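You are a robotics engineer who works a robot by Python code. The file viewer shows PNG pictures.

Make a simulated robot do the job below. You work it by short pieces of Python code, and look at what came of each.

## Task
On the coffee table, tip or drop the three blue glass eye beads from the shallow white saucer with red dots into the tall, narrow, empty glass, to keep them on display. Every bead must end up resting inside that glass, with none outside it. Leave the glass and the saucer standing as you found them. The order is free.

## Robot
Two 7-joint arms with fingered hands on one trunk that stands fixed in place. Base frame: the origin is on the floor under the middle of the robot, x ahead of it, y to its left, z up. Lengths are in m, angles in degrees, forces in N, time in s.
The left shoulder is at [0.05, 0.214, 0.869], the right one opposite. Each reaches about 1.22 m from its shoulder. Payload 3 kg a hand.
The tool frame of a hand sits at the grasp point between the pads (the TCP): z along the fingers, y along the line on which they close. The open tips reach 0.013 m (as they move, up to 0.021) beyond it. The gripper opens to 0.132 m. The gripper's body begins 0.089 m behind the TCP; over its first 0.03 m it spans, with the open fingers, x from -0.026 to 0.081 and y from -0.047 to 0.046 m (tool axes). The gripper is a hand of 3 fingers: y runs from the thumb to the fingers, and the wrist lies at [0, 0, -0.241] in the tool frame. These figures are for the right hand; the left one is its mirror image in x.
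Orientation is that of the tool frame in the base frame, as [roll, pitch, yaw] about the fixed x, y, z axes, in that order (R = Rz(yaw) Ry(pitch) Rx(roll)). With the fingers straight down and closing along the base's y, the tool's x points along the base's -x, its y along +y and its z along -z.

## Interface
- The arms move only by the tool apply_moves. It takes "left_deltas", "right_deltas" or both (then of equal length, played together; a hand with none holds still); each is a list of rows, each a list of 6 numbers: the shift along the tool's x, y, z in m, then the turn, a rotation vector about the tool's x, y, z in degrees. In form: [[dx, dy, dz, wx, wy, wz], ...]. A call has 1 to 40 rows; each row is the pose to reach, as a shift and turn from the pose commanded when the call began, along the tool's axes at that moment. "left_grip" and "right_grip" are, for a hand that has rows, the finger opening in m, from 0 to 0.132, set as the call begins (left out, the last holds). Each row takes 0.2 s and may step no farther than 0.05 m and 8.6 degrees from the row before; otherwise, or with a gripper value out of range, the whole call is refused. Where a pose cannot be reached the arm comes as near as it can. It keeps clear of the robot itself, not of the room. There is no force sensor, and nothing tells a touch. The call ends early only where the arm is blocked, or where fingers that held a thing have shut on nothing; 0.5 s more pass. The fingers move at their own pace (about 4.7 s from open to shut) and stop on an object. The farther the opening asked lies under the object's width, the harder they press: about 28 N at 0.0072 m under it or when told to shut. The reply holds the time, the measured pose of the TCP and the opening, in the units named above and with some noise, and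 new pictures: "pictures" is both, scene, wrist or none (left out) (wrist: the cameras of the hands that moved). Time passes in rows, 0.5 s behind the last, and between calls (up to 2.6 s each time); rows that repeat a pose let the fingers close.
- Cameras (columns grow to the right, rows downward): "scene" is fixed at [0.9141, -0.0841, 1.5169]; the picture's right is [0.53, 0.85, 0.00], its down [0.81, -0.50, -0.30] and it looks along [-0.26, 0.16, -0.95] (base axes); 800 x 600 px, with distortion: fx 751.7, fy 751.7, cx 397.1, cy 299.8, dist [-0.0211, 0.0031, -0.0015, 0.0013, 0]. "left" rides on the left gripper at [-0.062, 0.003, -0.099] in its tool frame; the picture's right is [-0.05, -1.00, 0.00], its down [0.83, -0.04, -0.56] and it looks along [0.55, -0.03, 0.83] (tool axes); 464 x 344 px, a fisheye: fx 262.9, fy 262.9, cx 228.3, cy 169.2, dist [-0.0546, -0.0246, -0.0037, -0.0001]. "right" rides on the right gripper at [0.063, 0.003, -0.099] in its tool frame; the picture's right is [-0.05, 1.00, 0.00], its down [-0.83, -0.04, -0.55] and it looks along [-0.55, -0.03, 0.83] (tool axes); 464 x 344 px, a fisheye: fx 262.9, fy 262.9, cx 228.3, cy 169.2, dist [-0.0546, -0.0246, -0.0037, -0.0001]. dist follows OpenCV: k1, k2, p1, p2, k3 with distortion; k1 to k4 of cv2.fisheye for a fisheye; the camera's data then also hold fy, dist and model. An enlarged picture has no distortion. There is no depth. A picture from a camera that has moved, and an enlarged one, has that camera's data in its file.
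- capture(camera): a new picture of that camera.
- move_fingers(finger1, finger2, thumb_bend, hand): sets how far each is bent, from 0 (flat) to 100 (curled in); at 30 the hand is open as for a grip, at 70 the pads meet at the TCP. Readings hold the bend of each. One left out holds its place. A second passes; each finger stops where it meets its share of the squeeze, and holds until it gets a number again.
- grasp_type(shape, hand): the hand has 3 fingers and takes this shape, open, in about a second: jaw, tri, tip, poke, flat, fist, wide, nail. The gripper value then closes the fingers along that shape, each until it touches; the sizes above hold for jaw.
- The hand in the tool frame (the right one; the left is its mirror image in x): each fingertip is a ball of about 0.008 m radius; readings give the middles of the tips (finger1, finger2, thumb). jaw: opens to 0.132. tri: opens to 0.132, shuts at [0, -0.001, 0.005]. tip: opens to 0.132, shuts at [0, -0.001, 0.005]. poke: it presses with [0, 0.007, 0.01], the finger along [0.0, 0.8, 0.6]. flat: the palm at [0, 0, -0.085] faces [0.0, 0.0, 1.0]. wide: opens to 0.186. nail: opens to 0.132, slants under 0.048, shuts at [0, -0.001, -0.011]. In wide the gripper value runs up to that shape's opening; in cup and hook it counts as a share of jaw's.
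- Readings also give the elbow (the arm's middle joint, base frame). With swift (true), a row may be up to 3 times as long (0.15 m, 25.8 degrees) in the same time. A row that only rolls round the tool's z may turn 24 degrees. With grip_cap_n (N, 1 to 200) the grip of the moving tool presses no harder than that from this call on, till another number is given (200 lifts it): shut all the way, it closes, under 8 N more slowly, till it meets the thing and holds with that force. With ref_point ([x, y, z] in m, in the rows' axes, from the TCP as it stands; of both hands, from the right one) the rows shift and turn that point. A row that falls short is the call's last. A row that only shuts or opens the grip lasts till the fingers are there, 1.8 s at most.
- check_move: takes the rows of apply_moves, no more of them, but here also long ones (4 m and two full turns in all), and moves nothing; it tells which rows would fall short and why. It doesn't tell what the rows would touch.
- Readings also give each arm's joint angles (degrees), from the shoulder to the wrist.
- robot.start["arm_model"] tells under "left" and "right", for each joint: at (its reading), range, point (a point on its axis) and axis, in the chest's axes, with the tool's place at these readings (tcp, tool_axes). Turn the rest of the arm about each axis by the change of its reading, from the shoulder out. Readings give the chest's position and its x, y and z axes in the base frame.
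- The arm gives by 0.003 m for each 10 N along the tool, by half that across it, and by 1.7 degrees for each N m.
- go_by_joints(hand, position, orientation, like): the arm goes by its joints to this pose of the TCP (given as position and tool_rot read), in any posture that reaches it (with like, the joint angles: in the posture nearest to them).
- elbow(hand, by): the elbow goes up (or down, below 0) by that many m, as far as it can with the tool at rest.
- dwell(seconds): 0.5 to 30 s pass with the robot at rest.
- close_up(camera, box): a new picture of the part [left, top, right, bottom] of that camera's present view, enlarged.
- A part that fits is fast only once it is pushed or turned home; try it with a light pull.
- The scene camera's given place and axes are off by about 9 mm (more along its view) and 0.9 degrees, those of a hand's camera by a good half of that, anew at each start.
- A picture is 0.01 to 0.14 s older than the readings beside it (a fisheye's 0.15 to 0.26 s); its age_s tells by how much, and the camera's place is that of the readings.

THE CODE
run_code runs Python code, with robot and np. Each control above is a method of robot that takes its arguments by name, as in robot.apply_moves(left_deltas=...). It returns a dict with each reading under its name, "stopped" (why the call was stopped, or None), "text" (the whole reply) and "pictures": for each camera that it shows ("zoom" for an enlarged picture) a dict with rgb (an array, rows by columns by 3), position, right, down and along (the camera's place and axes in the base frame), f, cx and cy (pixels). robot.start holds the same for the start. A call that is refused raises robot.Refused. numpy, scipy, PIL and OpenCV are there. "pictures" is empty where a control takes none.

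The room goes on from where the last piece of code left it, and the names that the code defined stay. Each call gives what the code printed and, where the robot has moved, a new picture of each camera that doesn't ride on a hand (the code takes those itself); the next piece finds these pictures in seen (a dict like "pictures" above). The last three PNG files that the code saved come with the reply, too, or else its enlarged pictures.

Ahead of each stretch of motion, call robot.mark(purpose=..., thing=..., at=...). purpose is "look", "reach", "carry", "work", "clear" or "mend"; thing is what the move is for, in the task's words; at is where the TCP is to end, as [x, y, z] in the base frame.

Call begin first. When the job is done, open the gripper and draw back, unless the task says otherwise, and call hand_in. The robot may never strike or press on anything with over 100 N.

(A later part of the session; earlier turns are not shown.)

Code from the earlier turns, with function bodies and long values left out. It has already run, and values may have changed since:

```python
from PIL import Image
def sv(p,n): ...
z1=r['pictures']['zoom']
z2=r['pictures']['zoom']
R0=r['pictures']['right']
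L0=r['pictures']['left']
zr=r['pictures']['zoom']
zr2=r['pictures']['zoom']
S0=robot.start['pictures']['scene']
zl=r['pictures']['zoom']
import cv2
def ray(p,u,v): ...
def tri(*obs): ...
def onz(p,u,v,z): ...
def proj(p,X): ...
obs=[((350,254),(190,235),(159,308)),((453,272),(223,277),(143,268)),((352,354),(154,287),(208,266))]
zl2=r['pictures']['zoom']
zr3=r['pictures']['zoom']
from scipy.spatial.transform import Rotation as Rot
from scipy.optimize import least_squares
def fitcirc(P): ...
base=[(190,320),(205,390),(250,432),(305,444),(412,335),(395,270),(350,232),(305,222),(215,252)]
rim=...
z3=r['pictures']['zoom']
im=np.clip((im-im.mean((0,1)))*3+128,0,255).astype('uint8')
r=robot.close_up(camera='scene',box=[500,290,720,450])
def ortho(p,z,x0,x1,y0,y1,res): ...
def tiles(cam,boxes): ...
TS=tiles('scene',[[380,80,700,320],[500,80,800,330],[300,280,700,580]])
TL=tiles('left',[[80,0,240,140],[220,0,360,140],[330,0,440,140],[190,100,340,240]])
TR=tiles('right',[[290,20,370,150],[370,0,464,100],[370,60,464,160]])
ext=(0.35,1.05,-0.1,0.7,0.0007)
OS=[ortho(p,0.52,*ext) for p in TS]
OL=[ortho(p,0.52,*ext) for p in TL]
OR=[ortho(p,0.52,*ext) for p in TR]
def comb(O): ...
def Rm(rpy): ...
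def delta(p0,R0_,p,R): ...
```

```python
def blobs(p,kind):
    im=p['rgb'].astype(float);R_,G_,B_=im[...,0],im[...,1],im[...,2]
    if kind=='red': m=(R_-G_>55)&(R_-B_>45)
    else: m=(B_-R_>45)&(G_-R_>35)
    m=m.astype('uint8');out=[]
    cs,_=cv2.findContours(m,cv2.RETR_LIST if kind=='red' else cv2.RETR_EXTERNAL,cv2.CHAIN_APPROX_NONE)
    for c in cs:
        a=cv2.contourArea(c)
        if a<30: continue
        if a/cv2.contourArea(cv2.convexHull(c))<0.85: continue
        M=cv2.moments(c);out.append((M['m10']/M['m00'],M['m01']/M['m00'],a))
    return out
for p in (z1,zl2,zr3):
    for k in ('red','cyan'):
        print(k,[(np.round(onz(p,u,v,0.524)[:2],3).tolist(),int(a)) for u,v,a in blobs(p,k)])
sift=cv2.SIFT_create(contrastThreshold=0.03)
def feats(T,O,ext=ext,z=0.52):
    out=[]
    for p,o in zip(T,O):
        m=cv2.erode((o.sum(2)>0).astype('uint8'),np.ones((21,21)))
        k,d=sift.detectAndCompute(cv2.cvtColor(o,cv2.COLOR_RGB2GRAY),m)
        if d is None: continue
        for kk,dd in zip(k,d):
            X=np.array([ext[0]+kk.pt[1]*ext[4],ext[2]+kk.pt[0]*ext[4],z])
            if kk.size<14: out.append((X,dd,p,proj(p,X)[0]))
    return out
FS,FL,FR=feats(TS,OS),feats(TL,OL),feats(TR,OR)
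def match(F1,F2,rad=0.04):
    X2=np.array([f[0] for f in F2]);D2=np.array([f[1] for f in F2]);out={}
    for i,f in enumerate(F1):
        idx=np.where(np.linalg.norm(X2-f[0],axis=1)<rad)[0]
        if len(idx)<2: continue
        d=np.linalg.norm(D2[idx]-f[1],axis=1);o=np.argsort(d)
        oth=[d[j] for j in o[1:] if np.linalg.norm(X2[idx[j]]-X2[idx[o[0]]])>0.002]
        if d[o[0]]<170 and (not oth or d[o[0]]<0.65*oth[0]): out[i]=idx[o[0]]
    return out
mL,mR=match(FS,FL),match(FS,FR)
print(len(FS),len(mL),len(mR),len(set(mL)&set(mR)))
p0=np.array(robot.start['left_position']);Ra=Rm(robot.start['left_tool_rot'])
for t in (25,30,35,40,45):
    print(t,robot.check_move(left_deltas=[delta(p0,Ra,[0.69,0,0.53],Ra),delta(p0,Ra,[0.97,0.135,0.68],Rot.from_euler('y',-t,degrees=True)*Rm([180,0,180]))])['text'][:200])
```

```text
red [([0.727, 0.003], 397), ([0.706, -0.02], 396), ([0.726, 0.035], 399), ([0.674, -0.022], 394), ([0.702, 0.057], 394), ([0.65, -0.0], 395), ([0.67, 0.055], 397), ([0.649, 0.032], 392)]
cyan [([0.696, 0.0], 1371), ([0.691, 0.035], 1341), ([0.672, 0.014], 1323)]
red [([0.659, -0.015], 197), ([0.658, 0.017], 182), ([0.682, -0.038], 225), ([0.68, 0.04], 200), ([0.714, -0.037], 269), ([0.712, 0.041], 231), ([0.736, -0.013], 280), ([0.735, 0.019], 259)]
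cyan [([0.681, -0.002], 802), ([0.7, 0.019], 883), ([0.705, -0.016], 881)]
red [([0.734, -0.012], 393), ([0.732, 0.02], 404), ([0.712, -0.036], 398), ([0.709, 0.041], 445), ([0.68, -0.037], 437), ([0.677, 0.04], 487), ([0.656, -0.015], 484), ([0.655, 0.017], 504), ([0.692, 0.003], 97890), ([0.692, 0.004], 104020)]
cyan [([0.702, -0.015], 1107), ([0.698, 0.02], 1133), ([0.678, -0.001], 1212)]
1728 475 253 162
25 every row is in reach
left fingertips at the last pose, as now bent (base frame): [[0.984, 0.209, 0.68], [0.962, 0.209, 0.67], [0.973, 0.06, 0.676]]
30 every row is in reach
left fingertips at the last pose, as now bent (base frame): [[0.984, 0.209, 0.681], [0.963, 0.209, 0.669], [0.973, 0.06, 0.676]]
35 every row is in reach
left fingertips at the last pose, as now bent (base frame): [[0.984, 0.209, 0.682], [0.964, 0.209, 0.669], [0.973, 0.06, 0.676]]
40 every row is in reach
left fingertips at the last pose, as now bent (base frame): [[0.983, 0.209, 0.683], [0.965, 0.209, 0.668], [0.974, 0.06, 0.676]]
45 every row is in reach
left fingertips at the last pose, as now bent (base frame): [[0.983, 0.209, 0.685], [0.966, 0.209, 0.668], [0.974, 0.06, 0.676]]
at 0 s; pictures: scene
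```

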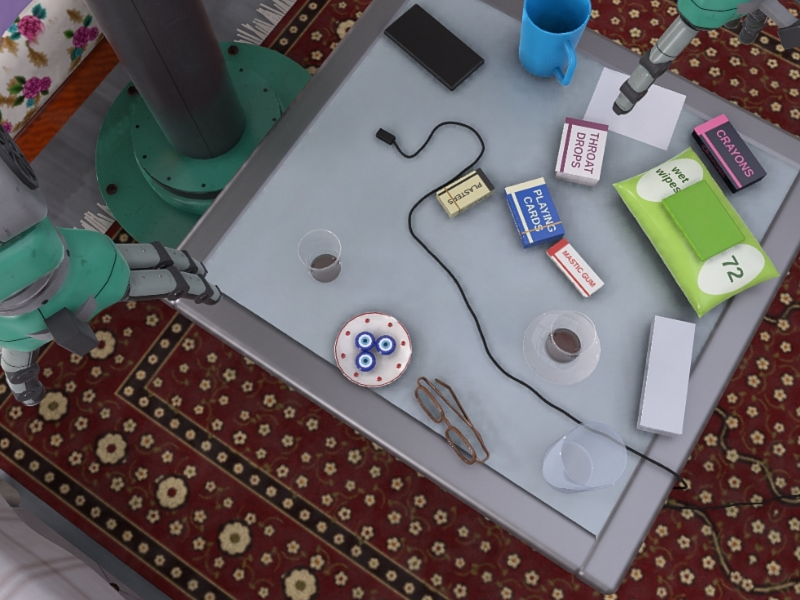

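```python
def tag(ps,cam,view):
    for p in ps: p['cam']=cam;p['view']=view
tag(TS+[z1,z2,z3,S0],'scene','S');tag(TL+[L0,zl,zl2],'left','L0');tag(TR+[R0,zr,zr2,zr3],'right','R0')
tracks={}
seenX=[]
for i in set(mL)&set(mR):
    if any(np.linalg.norm(FS[i][0]-x)<0.004 for x in seenX): continue
    seenX.append(FS[i][0])
    tracks['f%d'%i]=[(f[2],*f[3]) for f in (FS[i],FL[mL[i]],FR[mR[i]])]
ref={'A':(0.680,-0.0015),'B':(0.699,0.0195),'C':(0.7035,-0.0155)}
refd={'d%d'%i:x for i,x in enumerate([(0.659,-0.015),(0.658,0.017),(0.682,-0.038),(0.68,0.04),(0.714,-0.037),(0.712,0.041),(0.736,-0.013),(0.735,0.019)])}
for p,off in ((z1,(0.008,-0.016)),(zl2,(0,0)),(zr3,(0,0))):
    for kind,rf in (('cyan',ref),('red',refd)):
        for u,v,a in blobs(p,kind):
            if a>5000: continue
            X=onz(p,u,v,0.524)[:2]+off
            for n,x in rf.items():
                if np.linalg.norm(X-x)<0.008: tracks.setdefault(n,[]).append((p,u,v))
def Cm(p):
    M=np.stack([p['right'],p['down'],p['along']],1);U,_,V=np.linalg.svd(M);return U@V
CAL={}
def cor(p,cal=None):
    cal=CAL if cal is None else cal
    a=cal.get(p['cam'],np.zeros(6))+cal.get(p['view'],np.zeros(6))
    M=Cm(p);M2=M@Rot.from_rotvec(a[3:]).as_matrix()
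    q=dict(p);q.update(position=p['position']+M@a[:3],right=M2[:,0],down=M2[:,1],along=M2[:,2]);return q
def BA(tracks,extra=None):
    names=list(tracks);O=[]
    for ti,n in enumerate(names):
        for p,u,v in tracks[n]:
            o,d=ray(p,u,v);M=Cm(p);O.append((ti,p['cam'],p['view'],o,M,M.T@d,0.0008 if n[0]=='f' else 0.0004))
    views=sorted({o[2] for o in O if o[1]!='scene'});keys=['scene','left','right']+views
    sig=np.array([[.006,.006,.01]+[np.radians(.6)]*3]+[[.003]*3+[np.radians(.35)]*3]*2+[[.0004]*3+[np.radians(.08)]*3]*len(views))
    ti=np.array([o[0] for o in O]);ci=np.array([keys.index(o[1]) for o in O]);vi=np.array([keys.index(o[2]) if o[2] in keys else -1 for o in O])
    o0=np.array([o[3] for o in O]);M=np.array([o[4] for o in O]);dc=np.array([o[5] for o in O]);sg=np.array([o[6] for o in O])
    def comp(x):
        a=x.reshape(-1,6)*sig;a=np.vstack([a,np.zeros(6)]);aa=a[ci]+a[vi]
        o=o0+np.einsum('nij,nj->ni',M,aa[:,:3]);d=np.einsum('nij,nj->ni',M,Rot.from_rotvec(aa[:,3:]).apply(dc))
        Pm=np.eye(3)-d[:,:,None]*d[:,None,:];w=np.ones(len(o))
        for it in range(2):
            A=np.zeros((len(names),3,3));b=np.zeros((len(names),3))
            np.add.at(A,ti,Pm*w[:,None,None]);np.add.at(b,ti,np.einsum('nij,nj->ni',Pm,o)*w[:,None])
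            X=np.linalg.solve(A,b[...,None])[...,0];dist=np.linalg.norm(X[ti]-o,axis=1);s=np.hypot(dist*sg,0.00007);w=1/s**2*1e-6
        e=np.einsum('nij,nj->ni',Pm,X[ti]-o)/s[:,None]
        return X,e
    di=[i for i,n in enumerate(names) if n[0]=='d']
    def res(x):
        X,e=comp(x);n2=(e**2).sum(1,keepdims=True)+1e-12
        e=e*np.sqrt(4*np.log1p(n2/4)/n2)
        ex=extra(dict(zip(names,X)),dict(zip(keys,x.reshape(-1,6)*sig))) if extra else []
        return np.r_[e.ravel(),x,(X[di,2]-X[di,2].mean())/0.0002,ex]
    s=least_squares(res,np.zeros(sig.size));X,e=comp(s.x)
    cov=np.linalg.inv(s.jac.T@s.jac);rs=np.random.multivariate_normal(s.x,cov,40);sd=np.std([comp(q)[0] for q in rs],0)
    print('rms',np.sqrt(np.median((e**2).sum(1))))
    return dict(zip(keys,s.x.reshape(-1,6)*sig)),dict(zip(names,X)),dict(zip(names,sd))
CAL,PX,SD=BA(tracks)
for k,v in CAL.items(): print(k,v[:3],np.degrees(v[3:]))
for n in PX:
    if n[0]!='f': print(n,PX[n],SD[n])
r=robot.close_up(camera='left',box=[330,0,440,60]);
```

```text
rms 0.14149211754256158
scene [ 0.0027  0.0022 -0.0063] [-0.5422 -0.465   0.7241]
left [0.0003 0.0011 0.0019] [-0.1601  0.1477 -0.1786]
right [0.0003 0.0012 0.0001] [0.015  0.1565 0.4439]
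L0 [0. 0. 0.] [-0.0084  0.0077 -0.0093]
R0 [0. 0. 0.] [0.0008 0.0082 0.0232]
C [ 0.7038 -0.0123  0.5293] [0.0024 0.0025 0.005 ]
B [0.6992 0.0228 0.5293] [0.0024 0.0024 0.005 ]
A [0.6798 0.0019 0.5293] [0.0024 0.0025 0.005 ]
d6 [ 0.7348 -0.0097  0.5288] [0.0024 0.0025 0.005 ]
d4 [ 0.7132 -0.033   0.5288] [0.0024 0.0026 0.0051]
d7 [0.7337 0.0221 0.5287] [0.0023 0.0024 0.005 ]
d2 [ 0.6813 -0.034   0.5288] [0.0024 0.0026 0.0051]
d5 [0.7105 0.0439 0.5289] [0.0023 0.0024 0.005 ]
d0 [ 0.6581 -0.0124  0.5287] [0.0024 0.0026 0.005 ]
d3 [0.6787 0.0427 0.5288] [0.0024 0.0024 0.005 ]
d1 [0.657  0.0194 0.5287] [0.0024 0.0025 0.005 ]
at 0 s; pictures: 034_zoom.png
```

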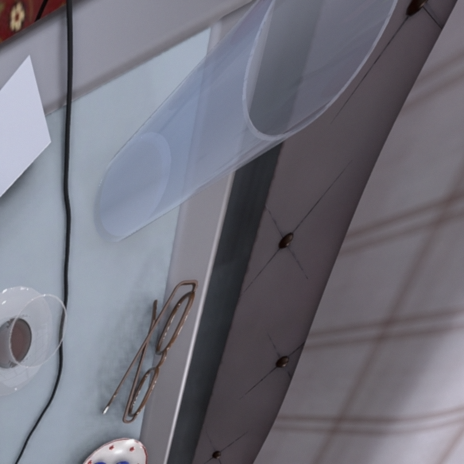

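```python
zg=r['pictures']['zoom'];tag([zg],'left','L0')
def fit3(obs,x0):
    def res(x): return [np.linalg.norm(onz(cor(p),u,v,x[2])[:2]-x[:2])-x[3] for p,pts in obs for u,v in pts]
    s=least_squares(res,x0);return s.x,np.abs(s.fun).max()
rimL=[(243,95),(249,122),(275,138),(305,127),(340,95),(375,47),(398,3),(254,45),(273,2)]
print('glass rim',fit3([(z2,rim),(zg,rimL)],[.96,.14,.66,.037]))
baseL=[(97,205),(101,228),(115,240),(103,178),(120,150)]
print('glass base',fit3([(z2,base[:4]),(zg,baseL[:4]),(zr2,[(152,215),(160,182),(195,163),(225,165)])],[.96,.14,.51,.033]))
h=lambda L:[((u+.5)/2-.5,(v+.5)/2-.5) for u,v in L]
print('saucer rim',fit3([(z1,[(198,290),(211,239),(305,127),(403,109),(499,139),(583,307),(543,416),(380,487),(283,457)]),(zl2,h([(515,206),(662,240),(726,360),(654,600),(275,838),(130,803),(63,637),(175,398)])),(zr3,h([(562,101),(725,181),(809,348),(755,625),(617,791),(355,876),(139,754),(89,585),(192,284),(362,143)]))],[.696,.005,.535,.052]))
print('C outline',fit3([(z1,[(301,357),(405,357),(352,409),(315,393),(389,394)]),(zl2,h([(515,410),(567,455),(548,520),(465,425),(410,478)])),(zr3,h([(310,461),(406,535),(375,620),(290,664),(245,497)]))],[.704,-.012,.525,.014]))
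print('C outline near side',fit3([(z1,[(301,357),(405,357),(352,409),(315,393),(389,394)]),(zr3,h([(213,585),(222,530),(245,492)])),(zl2,h([(389,520),(410,475)]))],[.704,-.012,.525,.014]))
# paper corners -> table height
def op(T,u,v):
    X=np.array([ext[0]+v*ext[4],ext[2]+u*ext[4],0.52]);return (cor(T),*proj(T,X)[0])
print(tri(op(TS[1],924,437),op(TL[0],906,462),op(TR[1],886,449)),tri(op(TS[1],1043,355),op(TL[0],1024,382),op(TR[1],1000,369)))
print('tea1 rim',tri((cor(S0),320,249),op(TR[0],200,284)),'tea2 rim',tri(op(TS[2],519,662),op(TR[2],562,734)))
```

```text
glass rim (array([0.9624, 0.1363, 0.6706, 0.037 ]), np.float64(0.000699833068682959))
glass base (array([0.9636, 0.1346, 0.5206, 0.033 ]), np.float64(0.001855068474425646))
saucer rim (array([0.6961, 0.0049, 0.5322, 0.0524]), np.float64(0.0010938777429447682))
C outline (array([ 0.7038, -0.0123,  0.5258,  0.0143]), np.float64(0.0003855308455066146))
C outline near side (array([ 0.7036, -0.0124,  0.5252,  0.0142]), np.float64(0.0005946712634055315))
(array([0.6695, 0.5329, 0.5188]), [np.float64(0.00025103084082702423), np.float64(0.0002126331378247668), np.float64(0.00012124793046982799)]) (array([0.6132, 0.6156, 0.5184]), [np.float64(0.00017403373159601048), np.float64(0.00032270566725366265), np.float64(0.00014994093564772465)])
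tea1 rim (array([0.5599, 0.0107, 0.6007]), [np.float64(0.00024978886907218854), np.float64(0.00024978886907228736)]) tea2 rim (array([0.8306, 0.2223, 0.6052]), [np.float64(0.0013374121250282424), np.float64(0.0013374121250282658)])
at 0 s; pictures: none, as the robot has not moved
```

```python
robot.mark(purpose='reach',thing='blue glass eye bead',at=[0.70,0.01,0.53])
r=robot.grasp_type(shape='nail',hand='left');print(r['text'])
r=robot.capture(camera='left');L1=r['pictures']['left'];Image.fromarray(L1['rgb']).resize((928,688),Image.LANCZOS).save('a.png')
r=robot.close_up(camera='scene',box=[590,0,800,140]);sv(r['pictures']['zoom'],'b.png')
```

```text
time: 0.9
left_position: [0.6933, 0.3738, 0.8892]
left_tool_rot: [-179.9, -0.1, -177.5]
left_width: 0.1318
left_shape: nail
left_bend: [30.0, 30.0, 30.0]
left_fingertips: [[-0.0118, 0.0738, 0.0044], [0.0123, 0.0736, 0.0048], [-0.0001, -0.0755, 0.0041]]
left_joint angles: [14.0, 15.6, -0.1, 15.3, 0.1, 23.9, 78.6]
left_elbow: [0.4767, 0.3196, 1.2925]
right_position: [0.6774, -0.1948, 0.9715]
right_tool_rot: [180.0, -0.1, -177.3]
right_width: 0.1319
right_shape: jaw
right_bend: [30.0, 30.0, 30.0]
right_fingertips: [[0.011, 0.0745, 0.005], [-0.0119, 0.0742, 0.0054], [0.0007, -0.0752, 0.0042]]
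right_joint angles: [-2.1, 12.6, 0.3, 15.8, -0.4, 26.3, -90.7]
right_elbow: [0.4463, -0.2025, 1.3526]
chest position: [0.0006, -0.0004, 0.9539]
chest axes: [[1.0, 0.0, 0.0], [0.0, 1.0, 0.0], [0.0, 0.0, 1.0]]
at 1 s; pictures: scene, a.png, b.png
```

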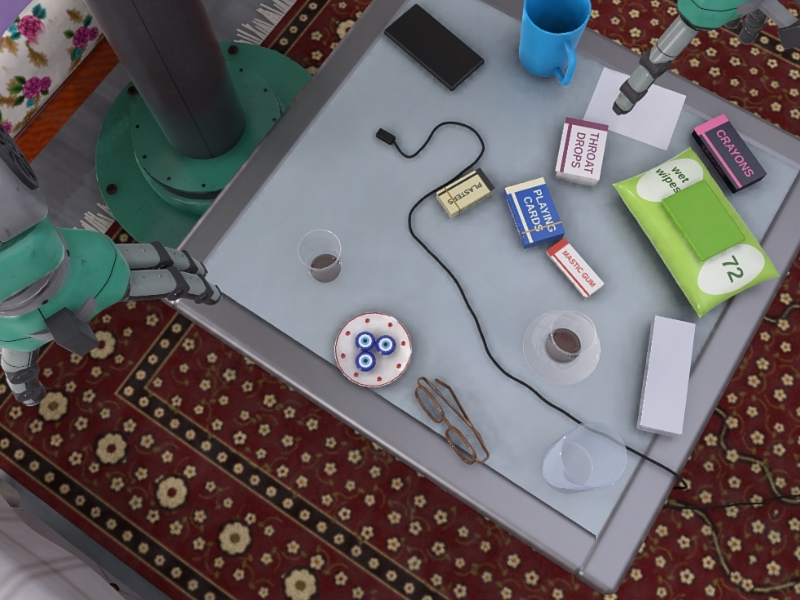

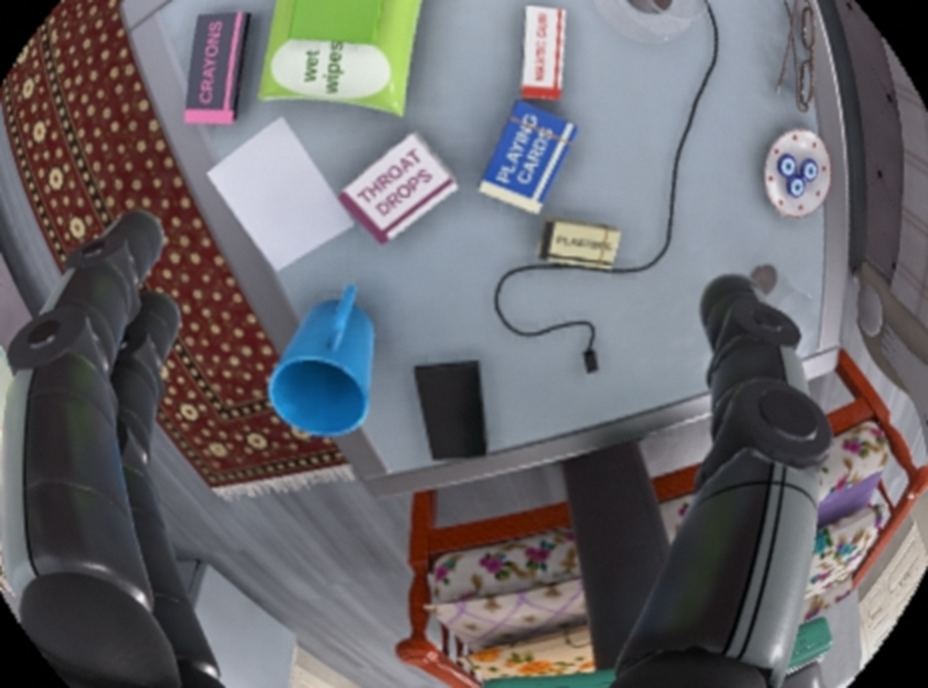

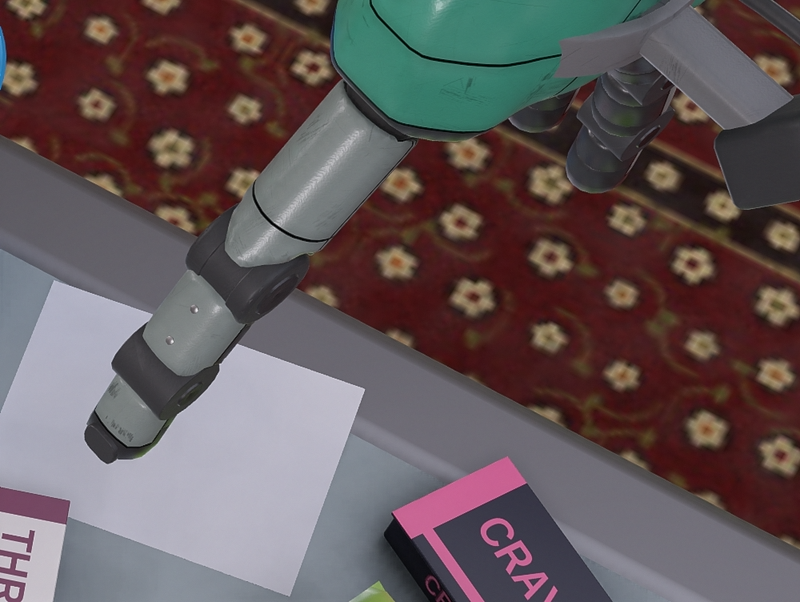

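```python
from scipy.interpolate import PchipInterpolator
from scipy.spatial.transform import Slerp
cmd={'p':np.array([0.6936,0.3735,0.8890]),'R':Rm([180,0,-177.46])}
def Rdown(ydir,tilt=0,az=0):
    R=Rm([180,0,180+ydir-90])
    ax=Rot.from_euler('z',az,degrees=True).apply([0,-1,0])
    return Rot.from_rotvec(ax*tilt,degrees=True)*R
def rows_of(poses): return [[float(x) for x in delta(cmd['p'],cmd['R'],p,R)] for p,R in poses]
def play(poses,grip=None,check=True,**kw):
    rows=rows_of(poses)
    if check:
        t=robot.check_move(left_deltas=rows)['text']
        if 'every row is in reach' not in t: print(t);return None
    if grip is not None: kw['left_grip']=grip
    r=robot.apply_moves(left_deltas=rows,**kw)
    cmd['p'],cmd['R']=np.array(poses[-1][0],float),poses[-1][1]
    print('t',r['time'],'stopped',r['stopped'],'pos',r['left_position'],'cmd',cmd['p'],'rot',r['left_tool_rot'],'w',r['left_width'],'\n tips',r['left_fingertips'],'bend',r['left_bend'],'q',r['left_joint angles'])
    return r
def ease(n):
    t=np.arange(1,n+1)/n;return 0.5-0.5*np.cos(np.pi*t)
def bez(ctrl,R1,n,r0=0.,r1=1.):
    from math import comb as cb
    C=np.array([cmd['p']]+[np.array(c,float) for c in ctrl]);k=len(C)-1;u=np.linspace(0,1,400)
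    P=sum(cb(k,i)*((1-u)**(k-i)*u**i)[:,None]*C[i] for i in range(k+1))
    s=np.r_[0,np.cumsum(np.linalg.norm(np.diff(P,axis=0),axis=1))];s/=max(s[-1],1e-9)
    sl=Slerp([0,1],Rot.concatenate([cmd['R'],R1]))
    return [(np.array([np.interp(e,s,P[:,j]) for j in range(3)]),sl(np.clip((e-r0)/(r1-r0),0,1))) for e in ease(n)]
def steps(poses):
    P=[(cmd['p'],cmd['R'])]+poses
    return max(np.linalg.norm(b[0]-a[0]) for a,b in zip(P,P[1:])),max(np.degrees((a[1].inv()*b[1]).magnitude()) for a,b in zip(P,P[1:]))
robot.mark(purpose='reach',thing='first blue glass eye bead',at=[0.704,-0.012,0.53])
ps=bez([[0.70,0.12,0.80],[0.704,-0.012,0.70],[0.704,-0.012,0.585]],Rdown(32),19);print(steps(ps))
r=play(ps,grip=0.040)
V1=robot.capture(camera='left')['pictures']['left'];Image.fromarray(V1['rgb']).resize((1392,1032),Image.LANCZOS).save('a.png')
```

```text
(np.float64(0.04279368049769197), np.float64(4.9993535748950055))
t 5.0 stopped None pos [0.7054, -0.0124, 0.584] cmd [ 0.704 -0.012  0.585] rot [-179.9, -0.1, 122.2] w 0.0398 
 tips [[-0.0116, 0.0279, -0.0104], [0.0111, 0.0286, -0.0107], [0.0005, -0.0297, -0.0109]] bend [62.0, 62.0, 46.0] q [-6.4, 26.1, -9.9, 13.1, 5.2, 16.3, 54.6]
at 5 s; pictures: scene, a.png
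```

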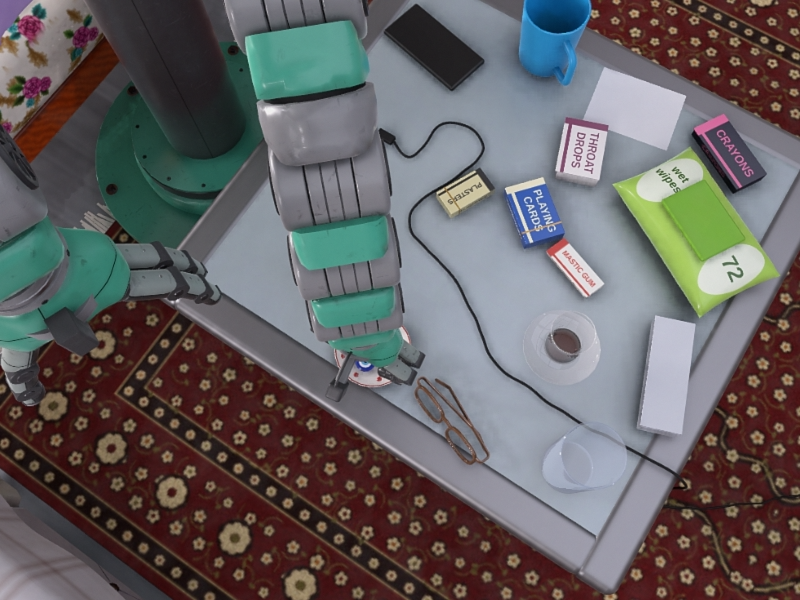

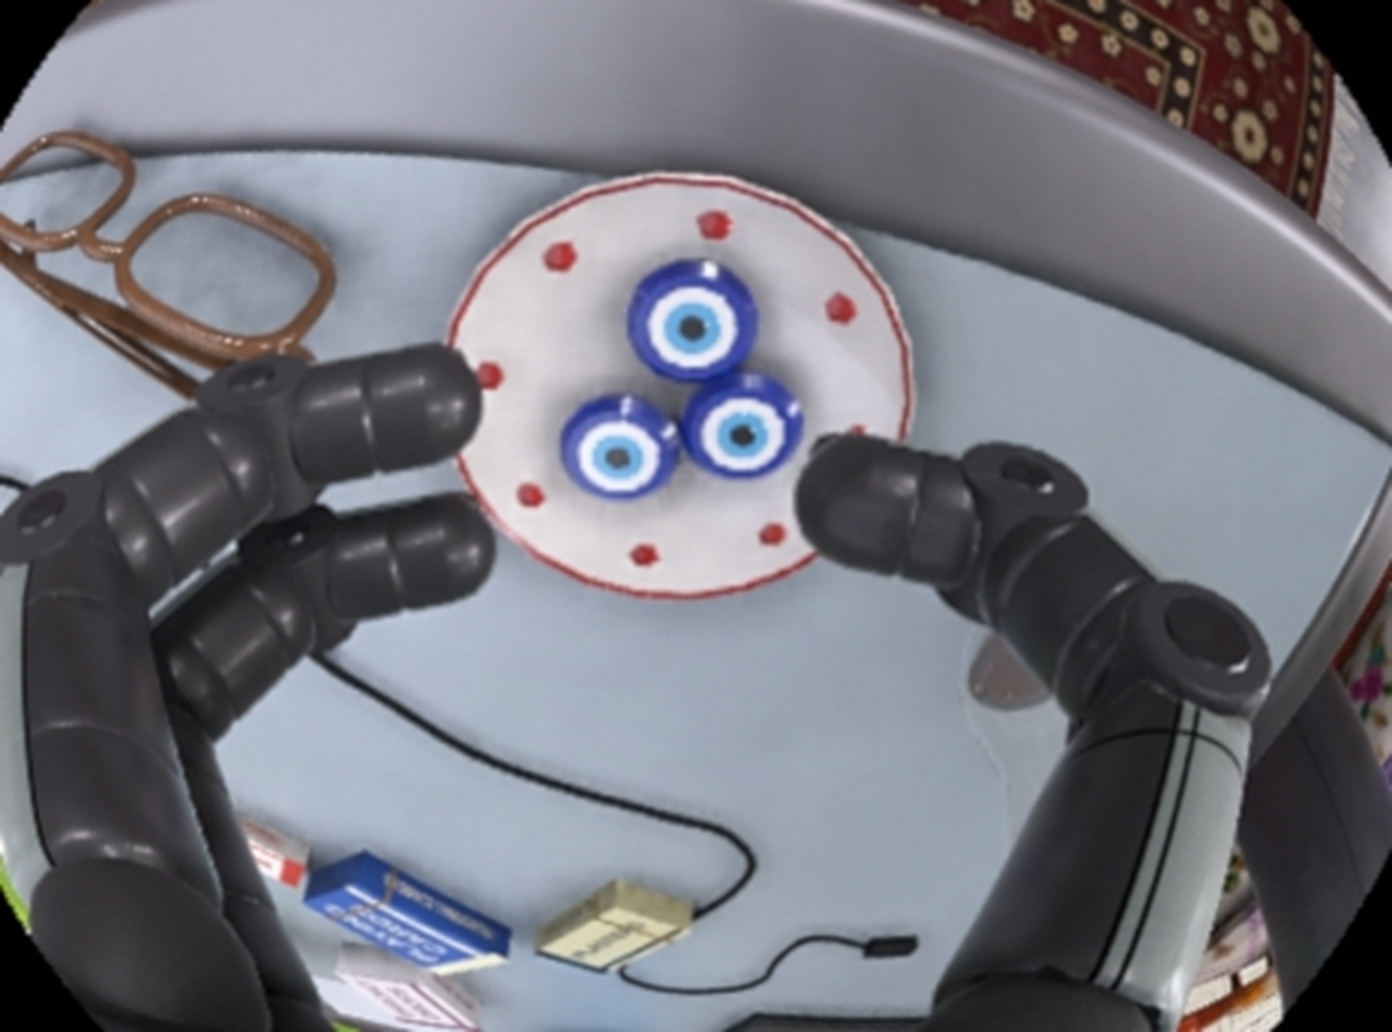

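```python
zv=robot.close_up(camera='left',box=[140,45,315,210])['pictures']['zoom'];tag([zv,V1],'left','V1')
Image.fromarray(zv['rgb']).resize((928,928),Image.LANCZOS).save('a.png')
def addview(p,names=None):
    for kind in ('cyan','red'):
        bl=[b for b in blobs(p,kind) if b[2]<20000]
        for n in PX:
            if n[0]=='f' or (n[0]=='d')!=(kind=='red') or (names and n not in names): continue
            q=proj(cor(p),PX[n])[0];d=[np.hypot(b[0]-q[0],b[1]-q[1]) for b in bl];i=int(np.argmin(d))
            print(n,q.round(1),np.round(bl[i],1))
            if d[i]<40: tracks[n].append((p,bl[i][0],bl[i][1]))
addview(zv,['A','B','C','d4','d6','d2','d5','d3','d1'])
CAL,PX,SD=BA(tracks)
for k,v in CAL.items(): print(k,v[:3],np.degrees(v[3:]))
for n in PX:
    if n[0]!='f': print(n,PX[n],SD[n])
rr=robot.close_up(camera='right',box=[275,10,375,110])['pictures']['zoom'];Image.fromarray(rr['rgb']).resize((928,928),Image.LANCZOS).save('b.png')
zt=robot.close_up(camera='left',box=[100,90,330,230])['pictures']['zoom'];tag([zt],'left','V1')
def drawtips(p,r,name,s=3):
    im=cv2.resize(p['rgb'],None,fx=s,fy=s,interpolation=cv2.INTER_CUBIC);q=cor(p)
    for t in r['left_fingertips']:
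        X=np.array(r['left_position'])+Rm(r['left_tool_rot']).apply(t);d=X-q['position'];d/=np.linalg.norm(d)
        a=np.cross(d,[1,0,0]);a/=np.linalg.norm(a);b=np.cross(d,a);th=np.linspace(0,6.283,50)
        uv=proj(q,X+0.008*(np.cos(th)[:,None]*a+np.sin(th)[:,None]*b))
        cv2.polylines(im,[((uv+.5)*s).astype('int32')],True,(0,255,0),1)
    Image.fromarray(im).save(name)
drawtips(zt,r,'c.png');rV1=r
```

```text
C [239.5 220.3] [ 240.2  207.9 1354.5]
B [183.7 319.4] [183.4 309.2 958.5]
A [277.9 302.4] [ 278.7  292.2 1032. ]
d6 [134.9 160.7] [134.8 146.9 469.5]
d4 [257.4 134.8] [258.8 121.  482. ]
d2 [356.  202.6] [358.1 190.4 399. ]
d5 [116.2 348.2] [115.3 338.2 272. ]
d3 [203.9 392.4] [203.8 383.9 238. ]
d1 [300.9 376.5] [301.7 368.  241.5]
rms 0.1432682934821845
scene [ 0.0015  0.0026 -0.0071] [-0.5617 -0.5253  0.6428]
left [0.0017 0.0023 0.0031] [-0.1247  0.2367 -0.2844]
right [-0.0019  0.0011 -0.0003] [0.0179 0.1666 0.346 ]
L0 [ 0. -0.  0.] [ 0.0035 -0.0063  0.0327]
R0 [-0.  0. -0.] [0.0009 0.0087 0.0181]
V1 [-0.      0.0001  0.    ] [-0.01    0.0187 -0.0476]
C [ 0.7034 -0.0146  0.5285] [0.0014 0.0012 0.0026]
B [0.6987 0.0206 0.5285] [0.0014 0.0012 0.0025]
A [ 0.6793 -0.0004  0.5285] [0.0013 0.0012 0.0025]
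d6 [ 0.7344 -0.012   0.528 ] [0.0015 0.0013 0.0026]
d4 [ 0.7127 -0.0352  0.5281] [0.0014 0.0013 0.0026]
d7 [0.7332 0.02   0.5279] [0.0014 0.0012 0.0026]
d2 [ 0.6808 -0.0364  0.528 ] [0.0013 0.0012 0.0025]
d5 [0.71   0.0417 0.528 ] [0.0014 0.0012 0.0025]
d0 [ 0.6575 -0.0147  0.5279] [0.0013 0.0012 0.0025]
d3 [0.6781 0.0405 0.528 ] [0.0013 0.0011 0.0025]
d1 [0.6564 0.0172 0.528 ] [0.0012 0.0011 0.0025]
at 5 s; pictures: a.png, b.png, c.png
```

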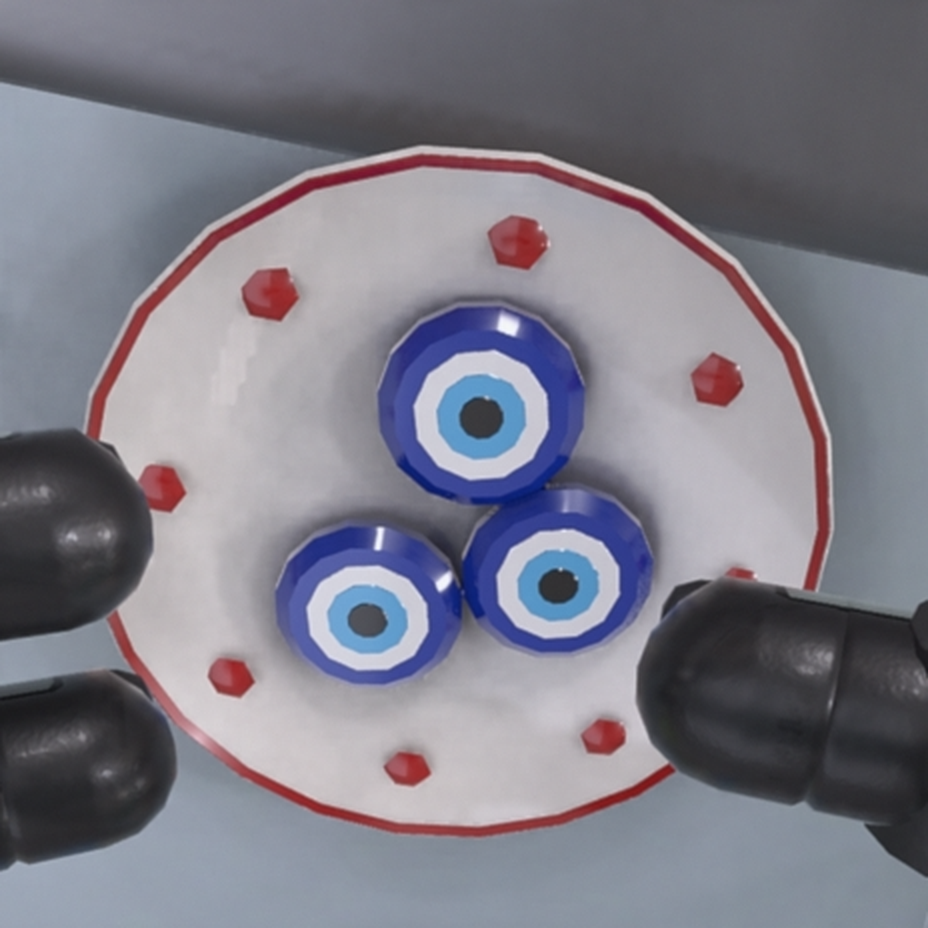

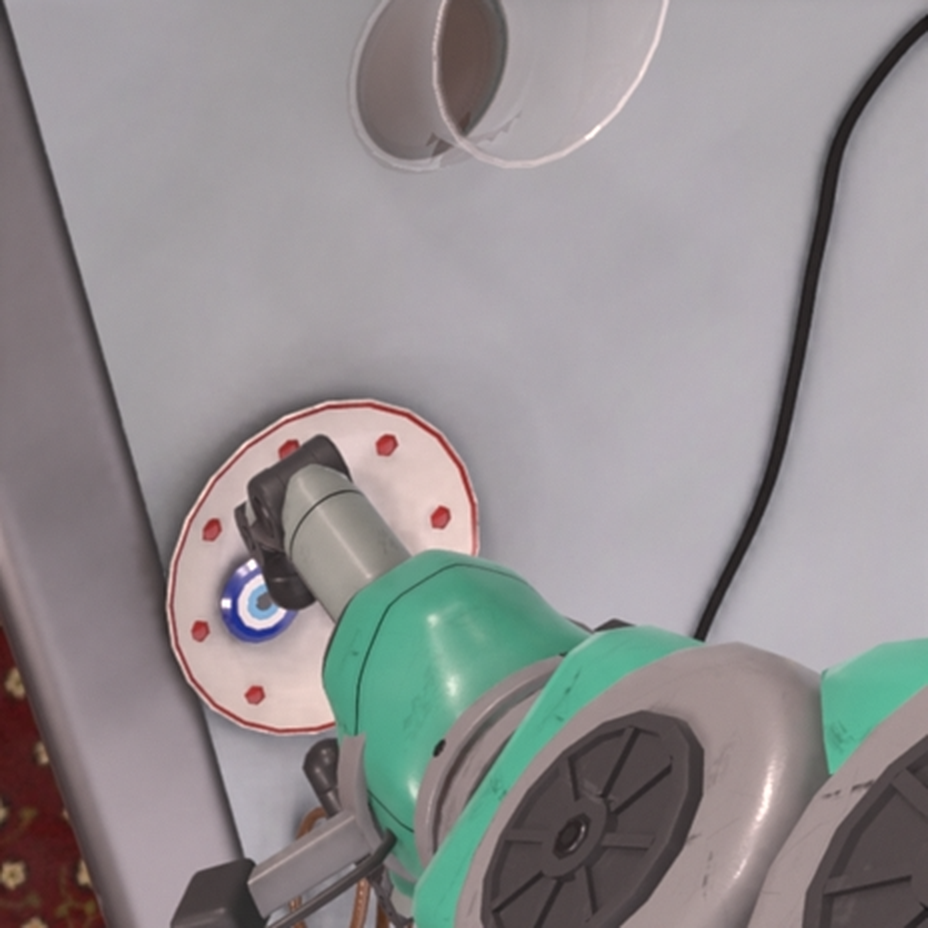

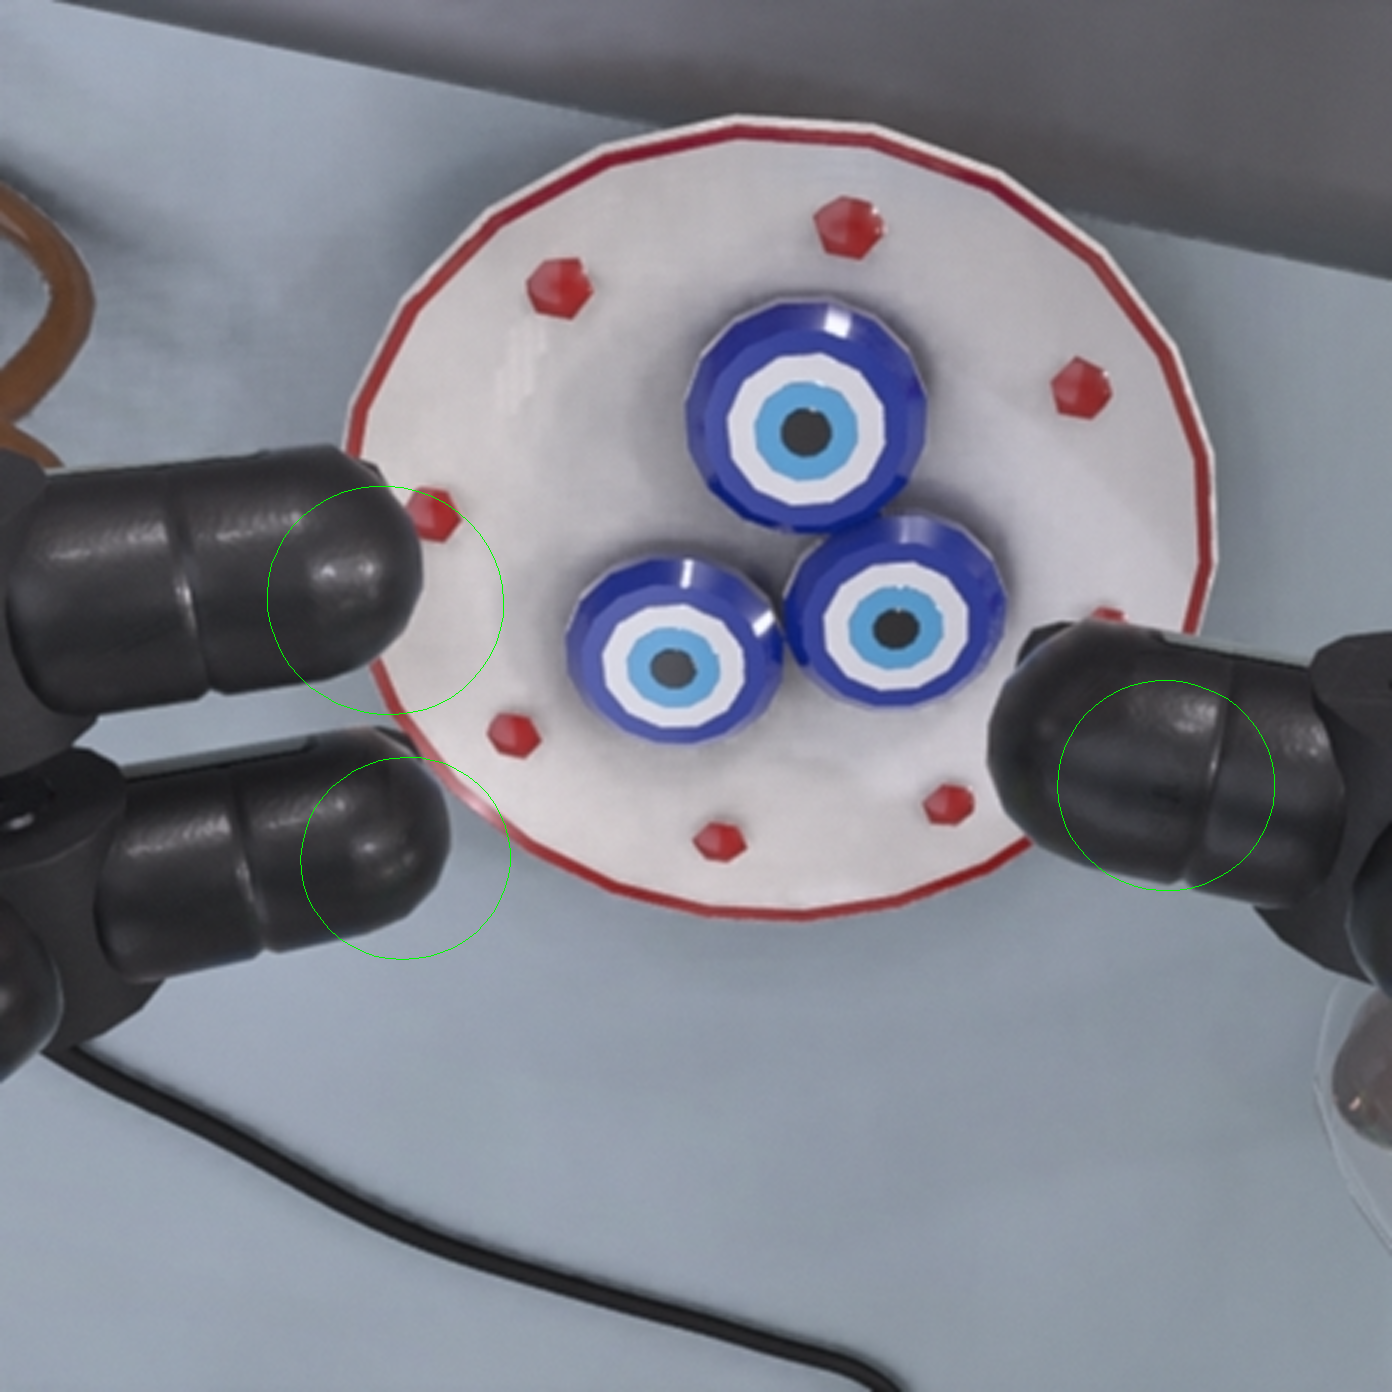

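```python
from scipy.ndimage import map_coordinates,gaussian_filter1d
def edgepts(p,c,rad,angs):
    g=p['rgb'].astype(float).mean(2);out=[]
    for a in np.radians(angs):
        t=np.linspace(rad*0.7,rad*1.35,200);u=c[0]+t*np.cos(a);v=c[1]+t*np.sin(a)
        val=map_coordinates(g,[v,u],order=3);gr=np.gradient(val);i=np.argmax(gr)
        if val[-1]-val[0]>25: out.append((u[i],v[i]))
    return out
f3=lambda u,v:((u+.5)/3-.5,(v+.5)/3-.5)
sil=[(zt,rV1,0,edgepts(zt,f3(305,565),39,np.arange(-5,60,8))),(zt,rV1,1,edgepts(zt,f3(345,830),35,np.arange(-30,61,8))),(zt,rV1,2,edgepts(zt,f3(1108,745),40,np.arange(125,215,8))),
     (zt,rV1,0,edgepts(zt,f3(305,565),39,[-85,-78,-45])),(zt,rV1,1,edgepts(zt,f3(345,830),35,[-88,-80])),(zt,rV1,2,edgepts(zt,f3(1108,745),40,[255,262])),
     (L0,robot.start,2,edgepts(L0,f3(1093,457),14,np.arange(170,310,10)))]
ims=[]
for p in (zt,L0):
    im=cv2.resize(p['rgb'],None,fx=3,fy=3,interpolation=cv2.INTER_CUBIC)
    for q,_,_,pts in sil:
        if q is p:
            for u,v in pts: cv2.circle(im,(int(u*3+1.5),int(v*3+1.5)),2,(0,255,0),-1)
    ims.append(im)
def extra(X,cal):
    out=[]
    for p,rd,i,pts in sil:
        q=cor(p,{'left':cal['left']});T=np.array(rd['left_position'])+Rm(rd['left_tool_rot']).apply(rd['left_fingertips'][i])
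        for u,v in pts:
            o,d=ray(q,u,v);out.append((np.linalg.norm(np.cross(T-o,d))-(0.009 if i==2 else 0.008))/0.0012)
    return np.array(out)
CAL,PX,SD=BA(tracks,extra)
for k,v in CAL.items(): print(k,v[:3],np.degrees(v[3:]))
for n in PX:
    if n[0] in 'ABC': print(n,PX[n],SD[n])
print((extra(None,CAL)*1.2).round(1))
drawtips(zt,rV1,'a.png');drawtips(L0,robot.start,'b.png')
```

```text
rms 0.14711415991696267
scene [-0.0033  0.0036  0.0001] [-0.2888 -0.4152  0.8449]
left [0.0067 0.0051 0.0054] [-0.2144 -0.0756 -0.1902]
right [-0.0017 -0.0029  0.0005] [0.2492 0.1824 0.612 ]
L0 [-0.0002 -0.0001  0.0002] [ 0.0135 -0.0356 -0.0036]
R0 [-0.     -0.0001  0.    ] [0.013  0.0095 0.032 ]
V1 [ 0.      0.     -0.0003] [-0.0081  0.0254 -0.036 ]
C [ 0.6982 -0.0145  0.53  ] [0.0005 0.0005 0.001 ]
B [0.6937 0.0203 0.53  ] [0.0005 0.0004 0.001 ]
A [ 0.6744 -0.0004  0.53  ] [0.0005 0.0004 0.001 ]
[-0.8 -0.7 -0.5 -0.6 -0.5 -0.3 -0.3 -0.2  0.1  1.1 -0.3 -0.2 -0.   0.1
  0.3  0.2  0.4  0.5  0.5  0.6  0.6  0.2  0.3  0.4  0.3  0.3  0.4  0.3
  0.4  0.3  0.3  0.3 -0.4 -0.2 -0.8 -0.6 -0.3  0.8  0.5 -0.8 -0.6 -0.5
 -0.5 -0.2 -0.   0.1  0.3  0.4  0.5  0.5  0.6  0.9  0.9]
at 5 s; pictures: a.png, b.png
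```

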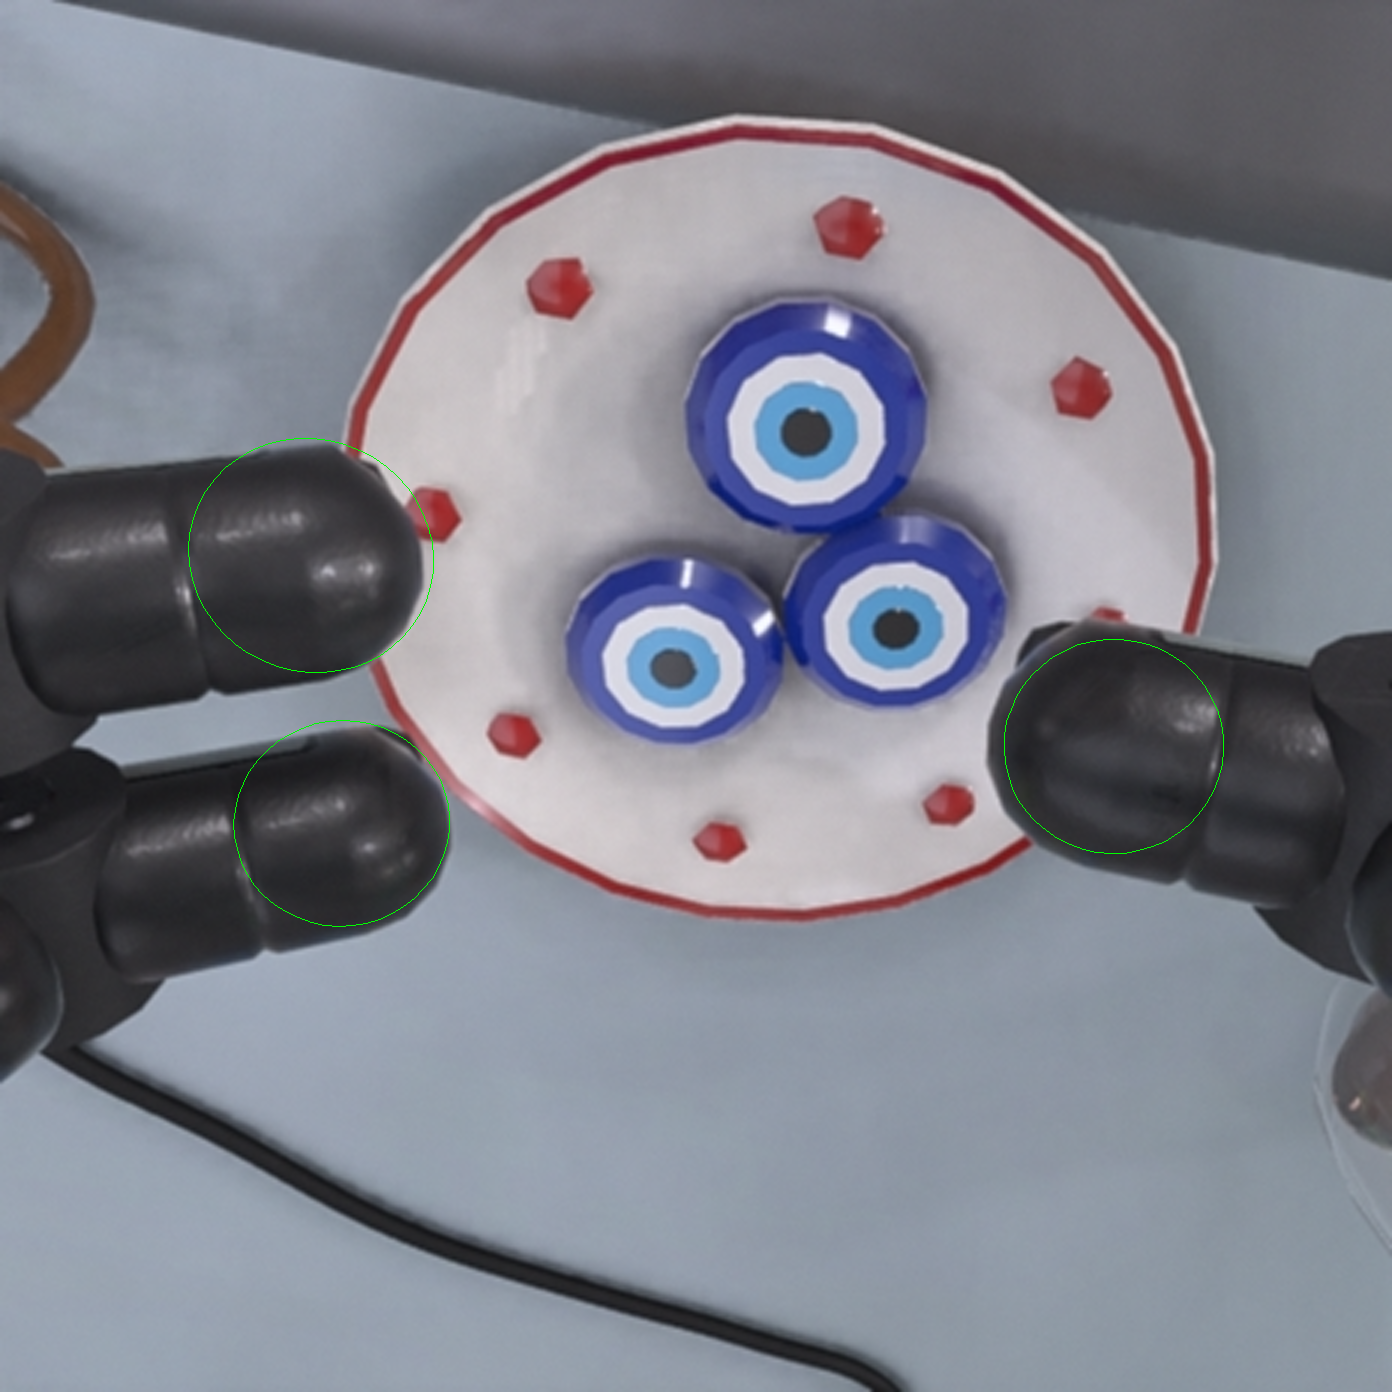

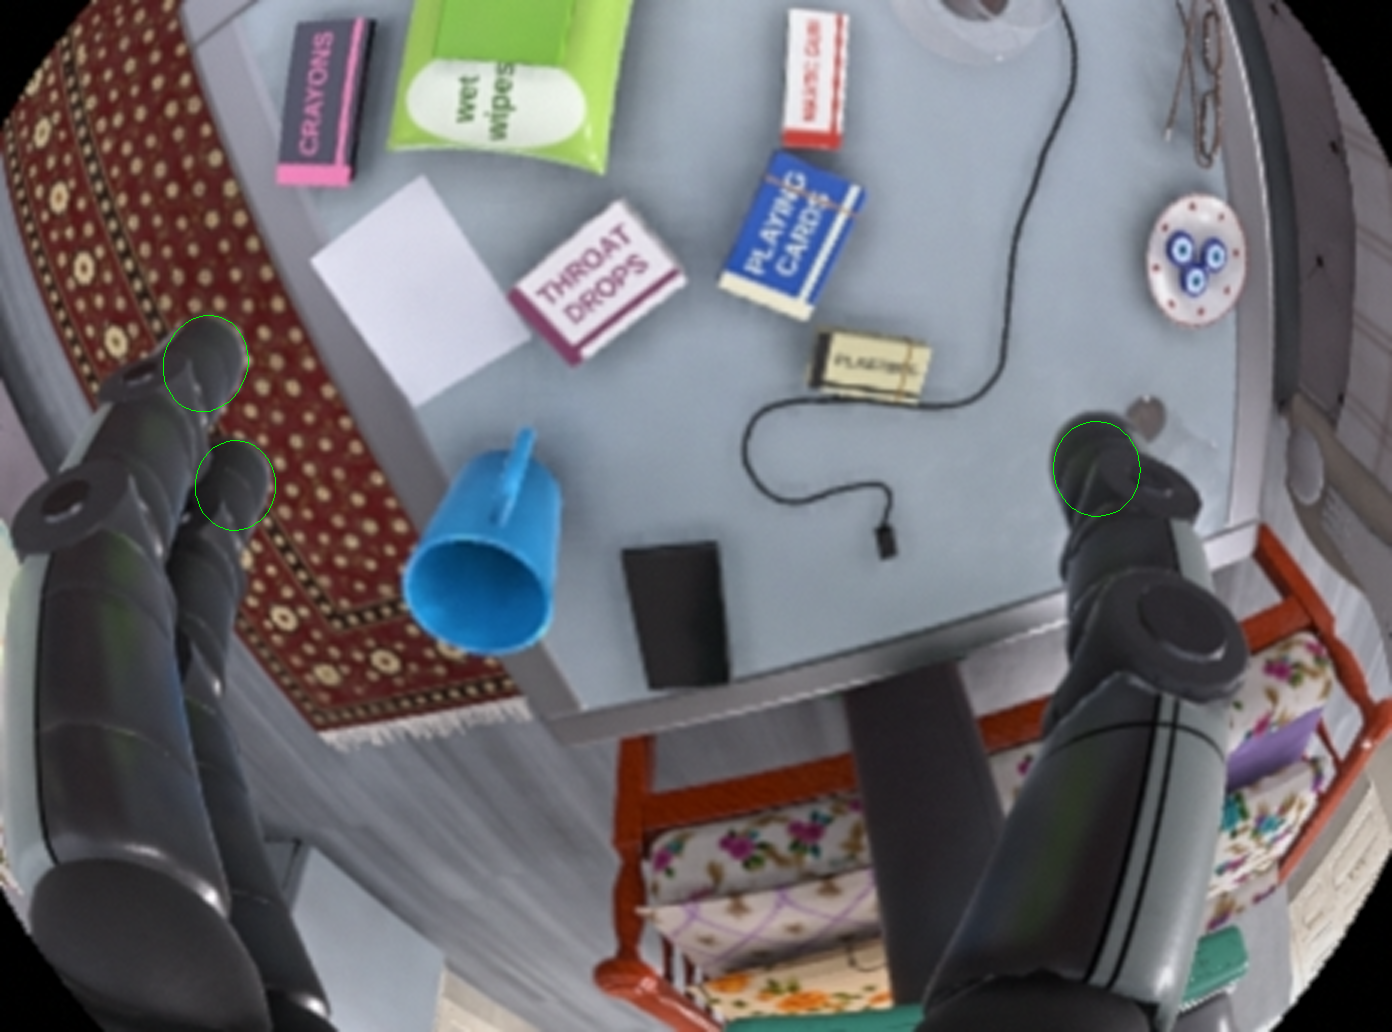

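```python
G=fit3([(z2,rim),(zg,rimL)],[.96,.14,.66,.037])[0];print('glass',G)
SC=np.mean([PX['d%d'%i] for i in range(8)],0);print('saucer',SC)
print('table',tri((cor(TS[1]),*proj(TS[1],[ext[0]+437*ext[4],ext[2]+924*ext[4],0.52])[0]),(cor(TL[0]),*proj(TL[0],[ext[0]+462*ext[4],ext[2]+906*ext[4],0.52])[0]),(cor(TR[1]),*proj(TR[1],[ext[0]+449*ext[4],ext[2]+886*ext[4],0.52])[0])))
off=np.array(rV1['left_position'])-cmd['p'];print(off)
bt=np.array([0,0.0014,-0.0061])
R1=Rdown(29,5,29-90)
g1=PX['C']-[0,0,0.0036]-R1.apply(bt)+[0,0,0.0012];print(g1,R1.apply([0,0,1]))
ps=bez([g1-off+[0,0,0.035],g1-off+[0,0,0.016]],R1,6);print(steps(ps))
r=play(ps,grip=0.033);rV2=r
zt2=robot.close_up(camera='left',box=[100,50,340,270])['pictures']['zoom'];tag([zt2],'left','V2')
drawtips(zt2,r,'a.png')
for b in blobs(zt2,'cyan'): print(onz(cor(zt2),b[0],b[1],0.53),b[2])
```

```text
glass [0.9558 0.1319 0.6705 0.0367]
saucer [0.6903 0.0026 0.5295]
table (array([0.6652, 0.5275, 0.5208]), [np.float64(0.00029091304969589097), np.float64(0.00024045259692874742), np.float64(0.00014161435718611196)])
[ 0.0014 -0.0004 -0.001 ]
[ 0.6972 -0.0157  0.5215] [ 0.0423 -0.0762 -0.9962]
(np.float64(0.011874107461724093), np.float64(1.4576155065168206))
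t 6.7 stopped None pos [0.696, -0.0161, 0.5367] cmd [ 0.6958 -0.0153  0.5385] rot [-179.9, 4.8, 119.1] w 0.0315 
 tips [[-0.0122, 0.0241, -0.0112], [0.0114, 0.0239, -0.0105], [-0.0004, -0.026, -0.012]] bend [65.0, 65.0, 48.0] q [-5.2, 26.9, -10.1, 14.5, 10.2, 12.3, 46.4]
[ 0.6725 -0.0002  0.53  ] 758.5
at 7 s; pictures: scene, a.png
```

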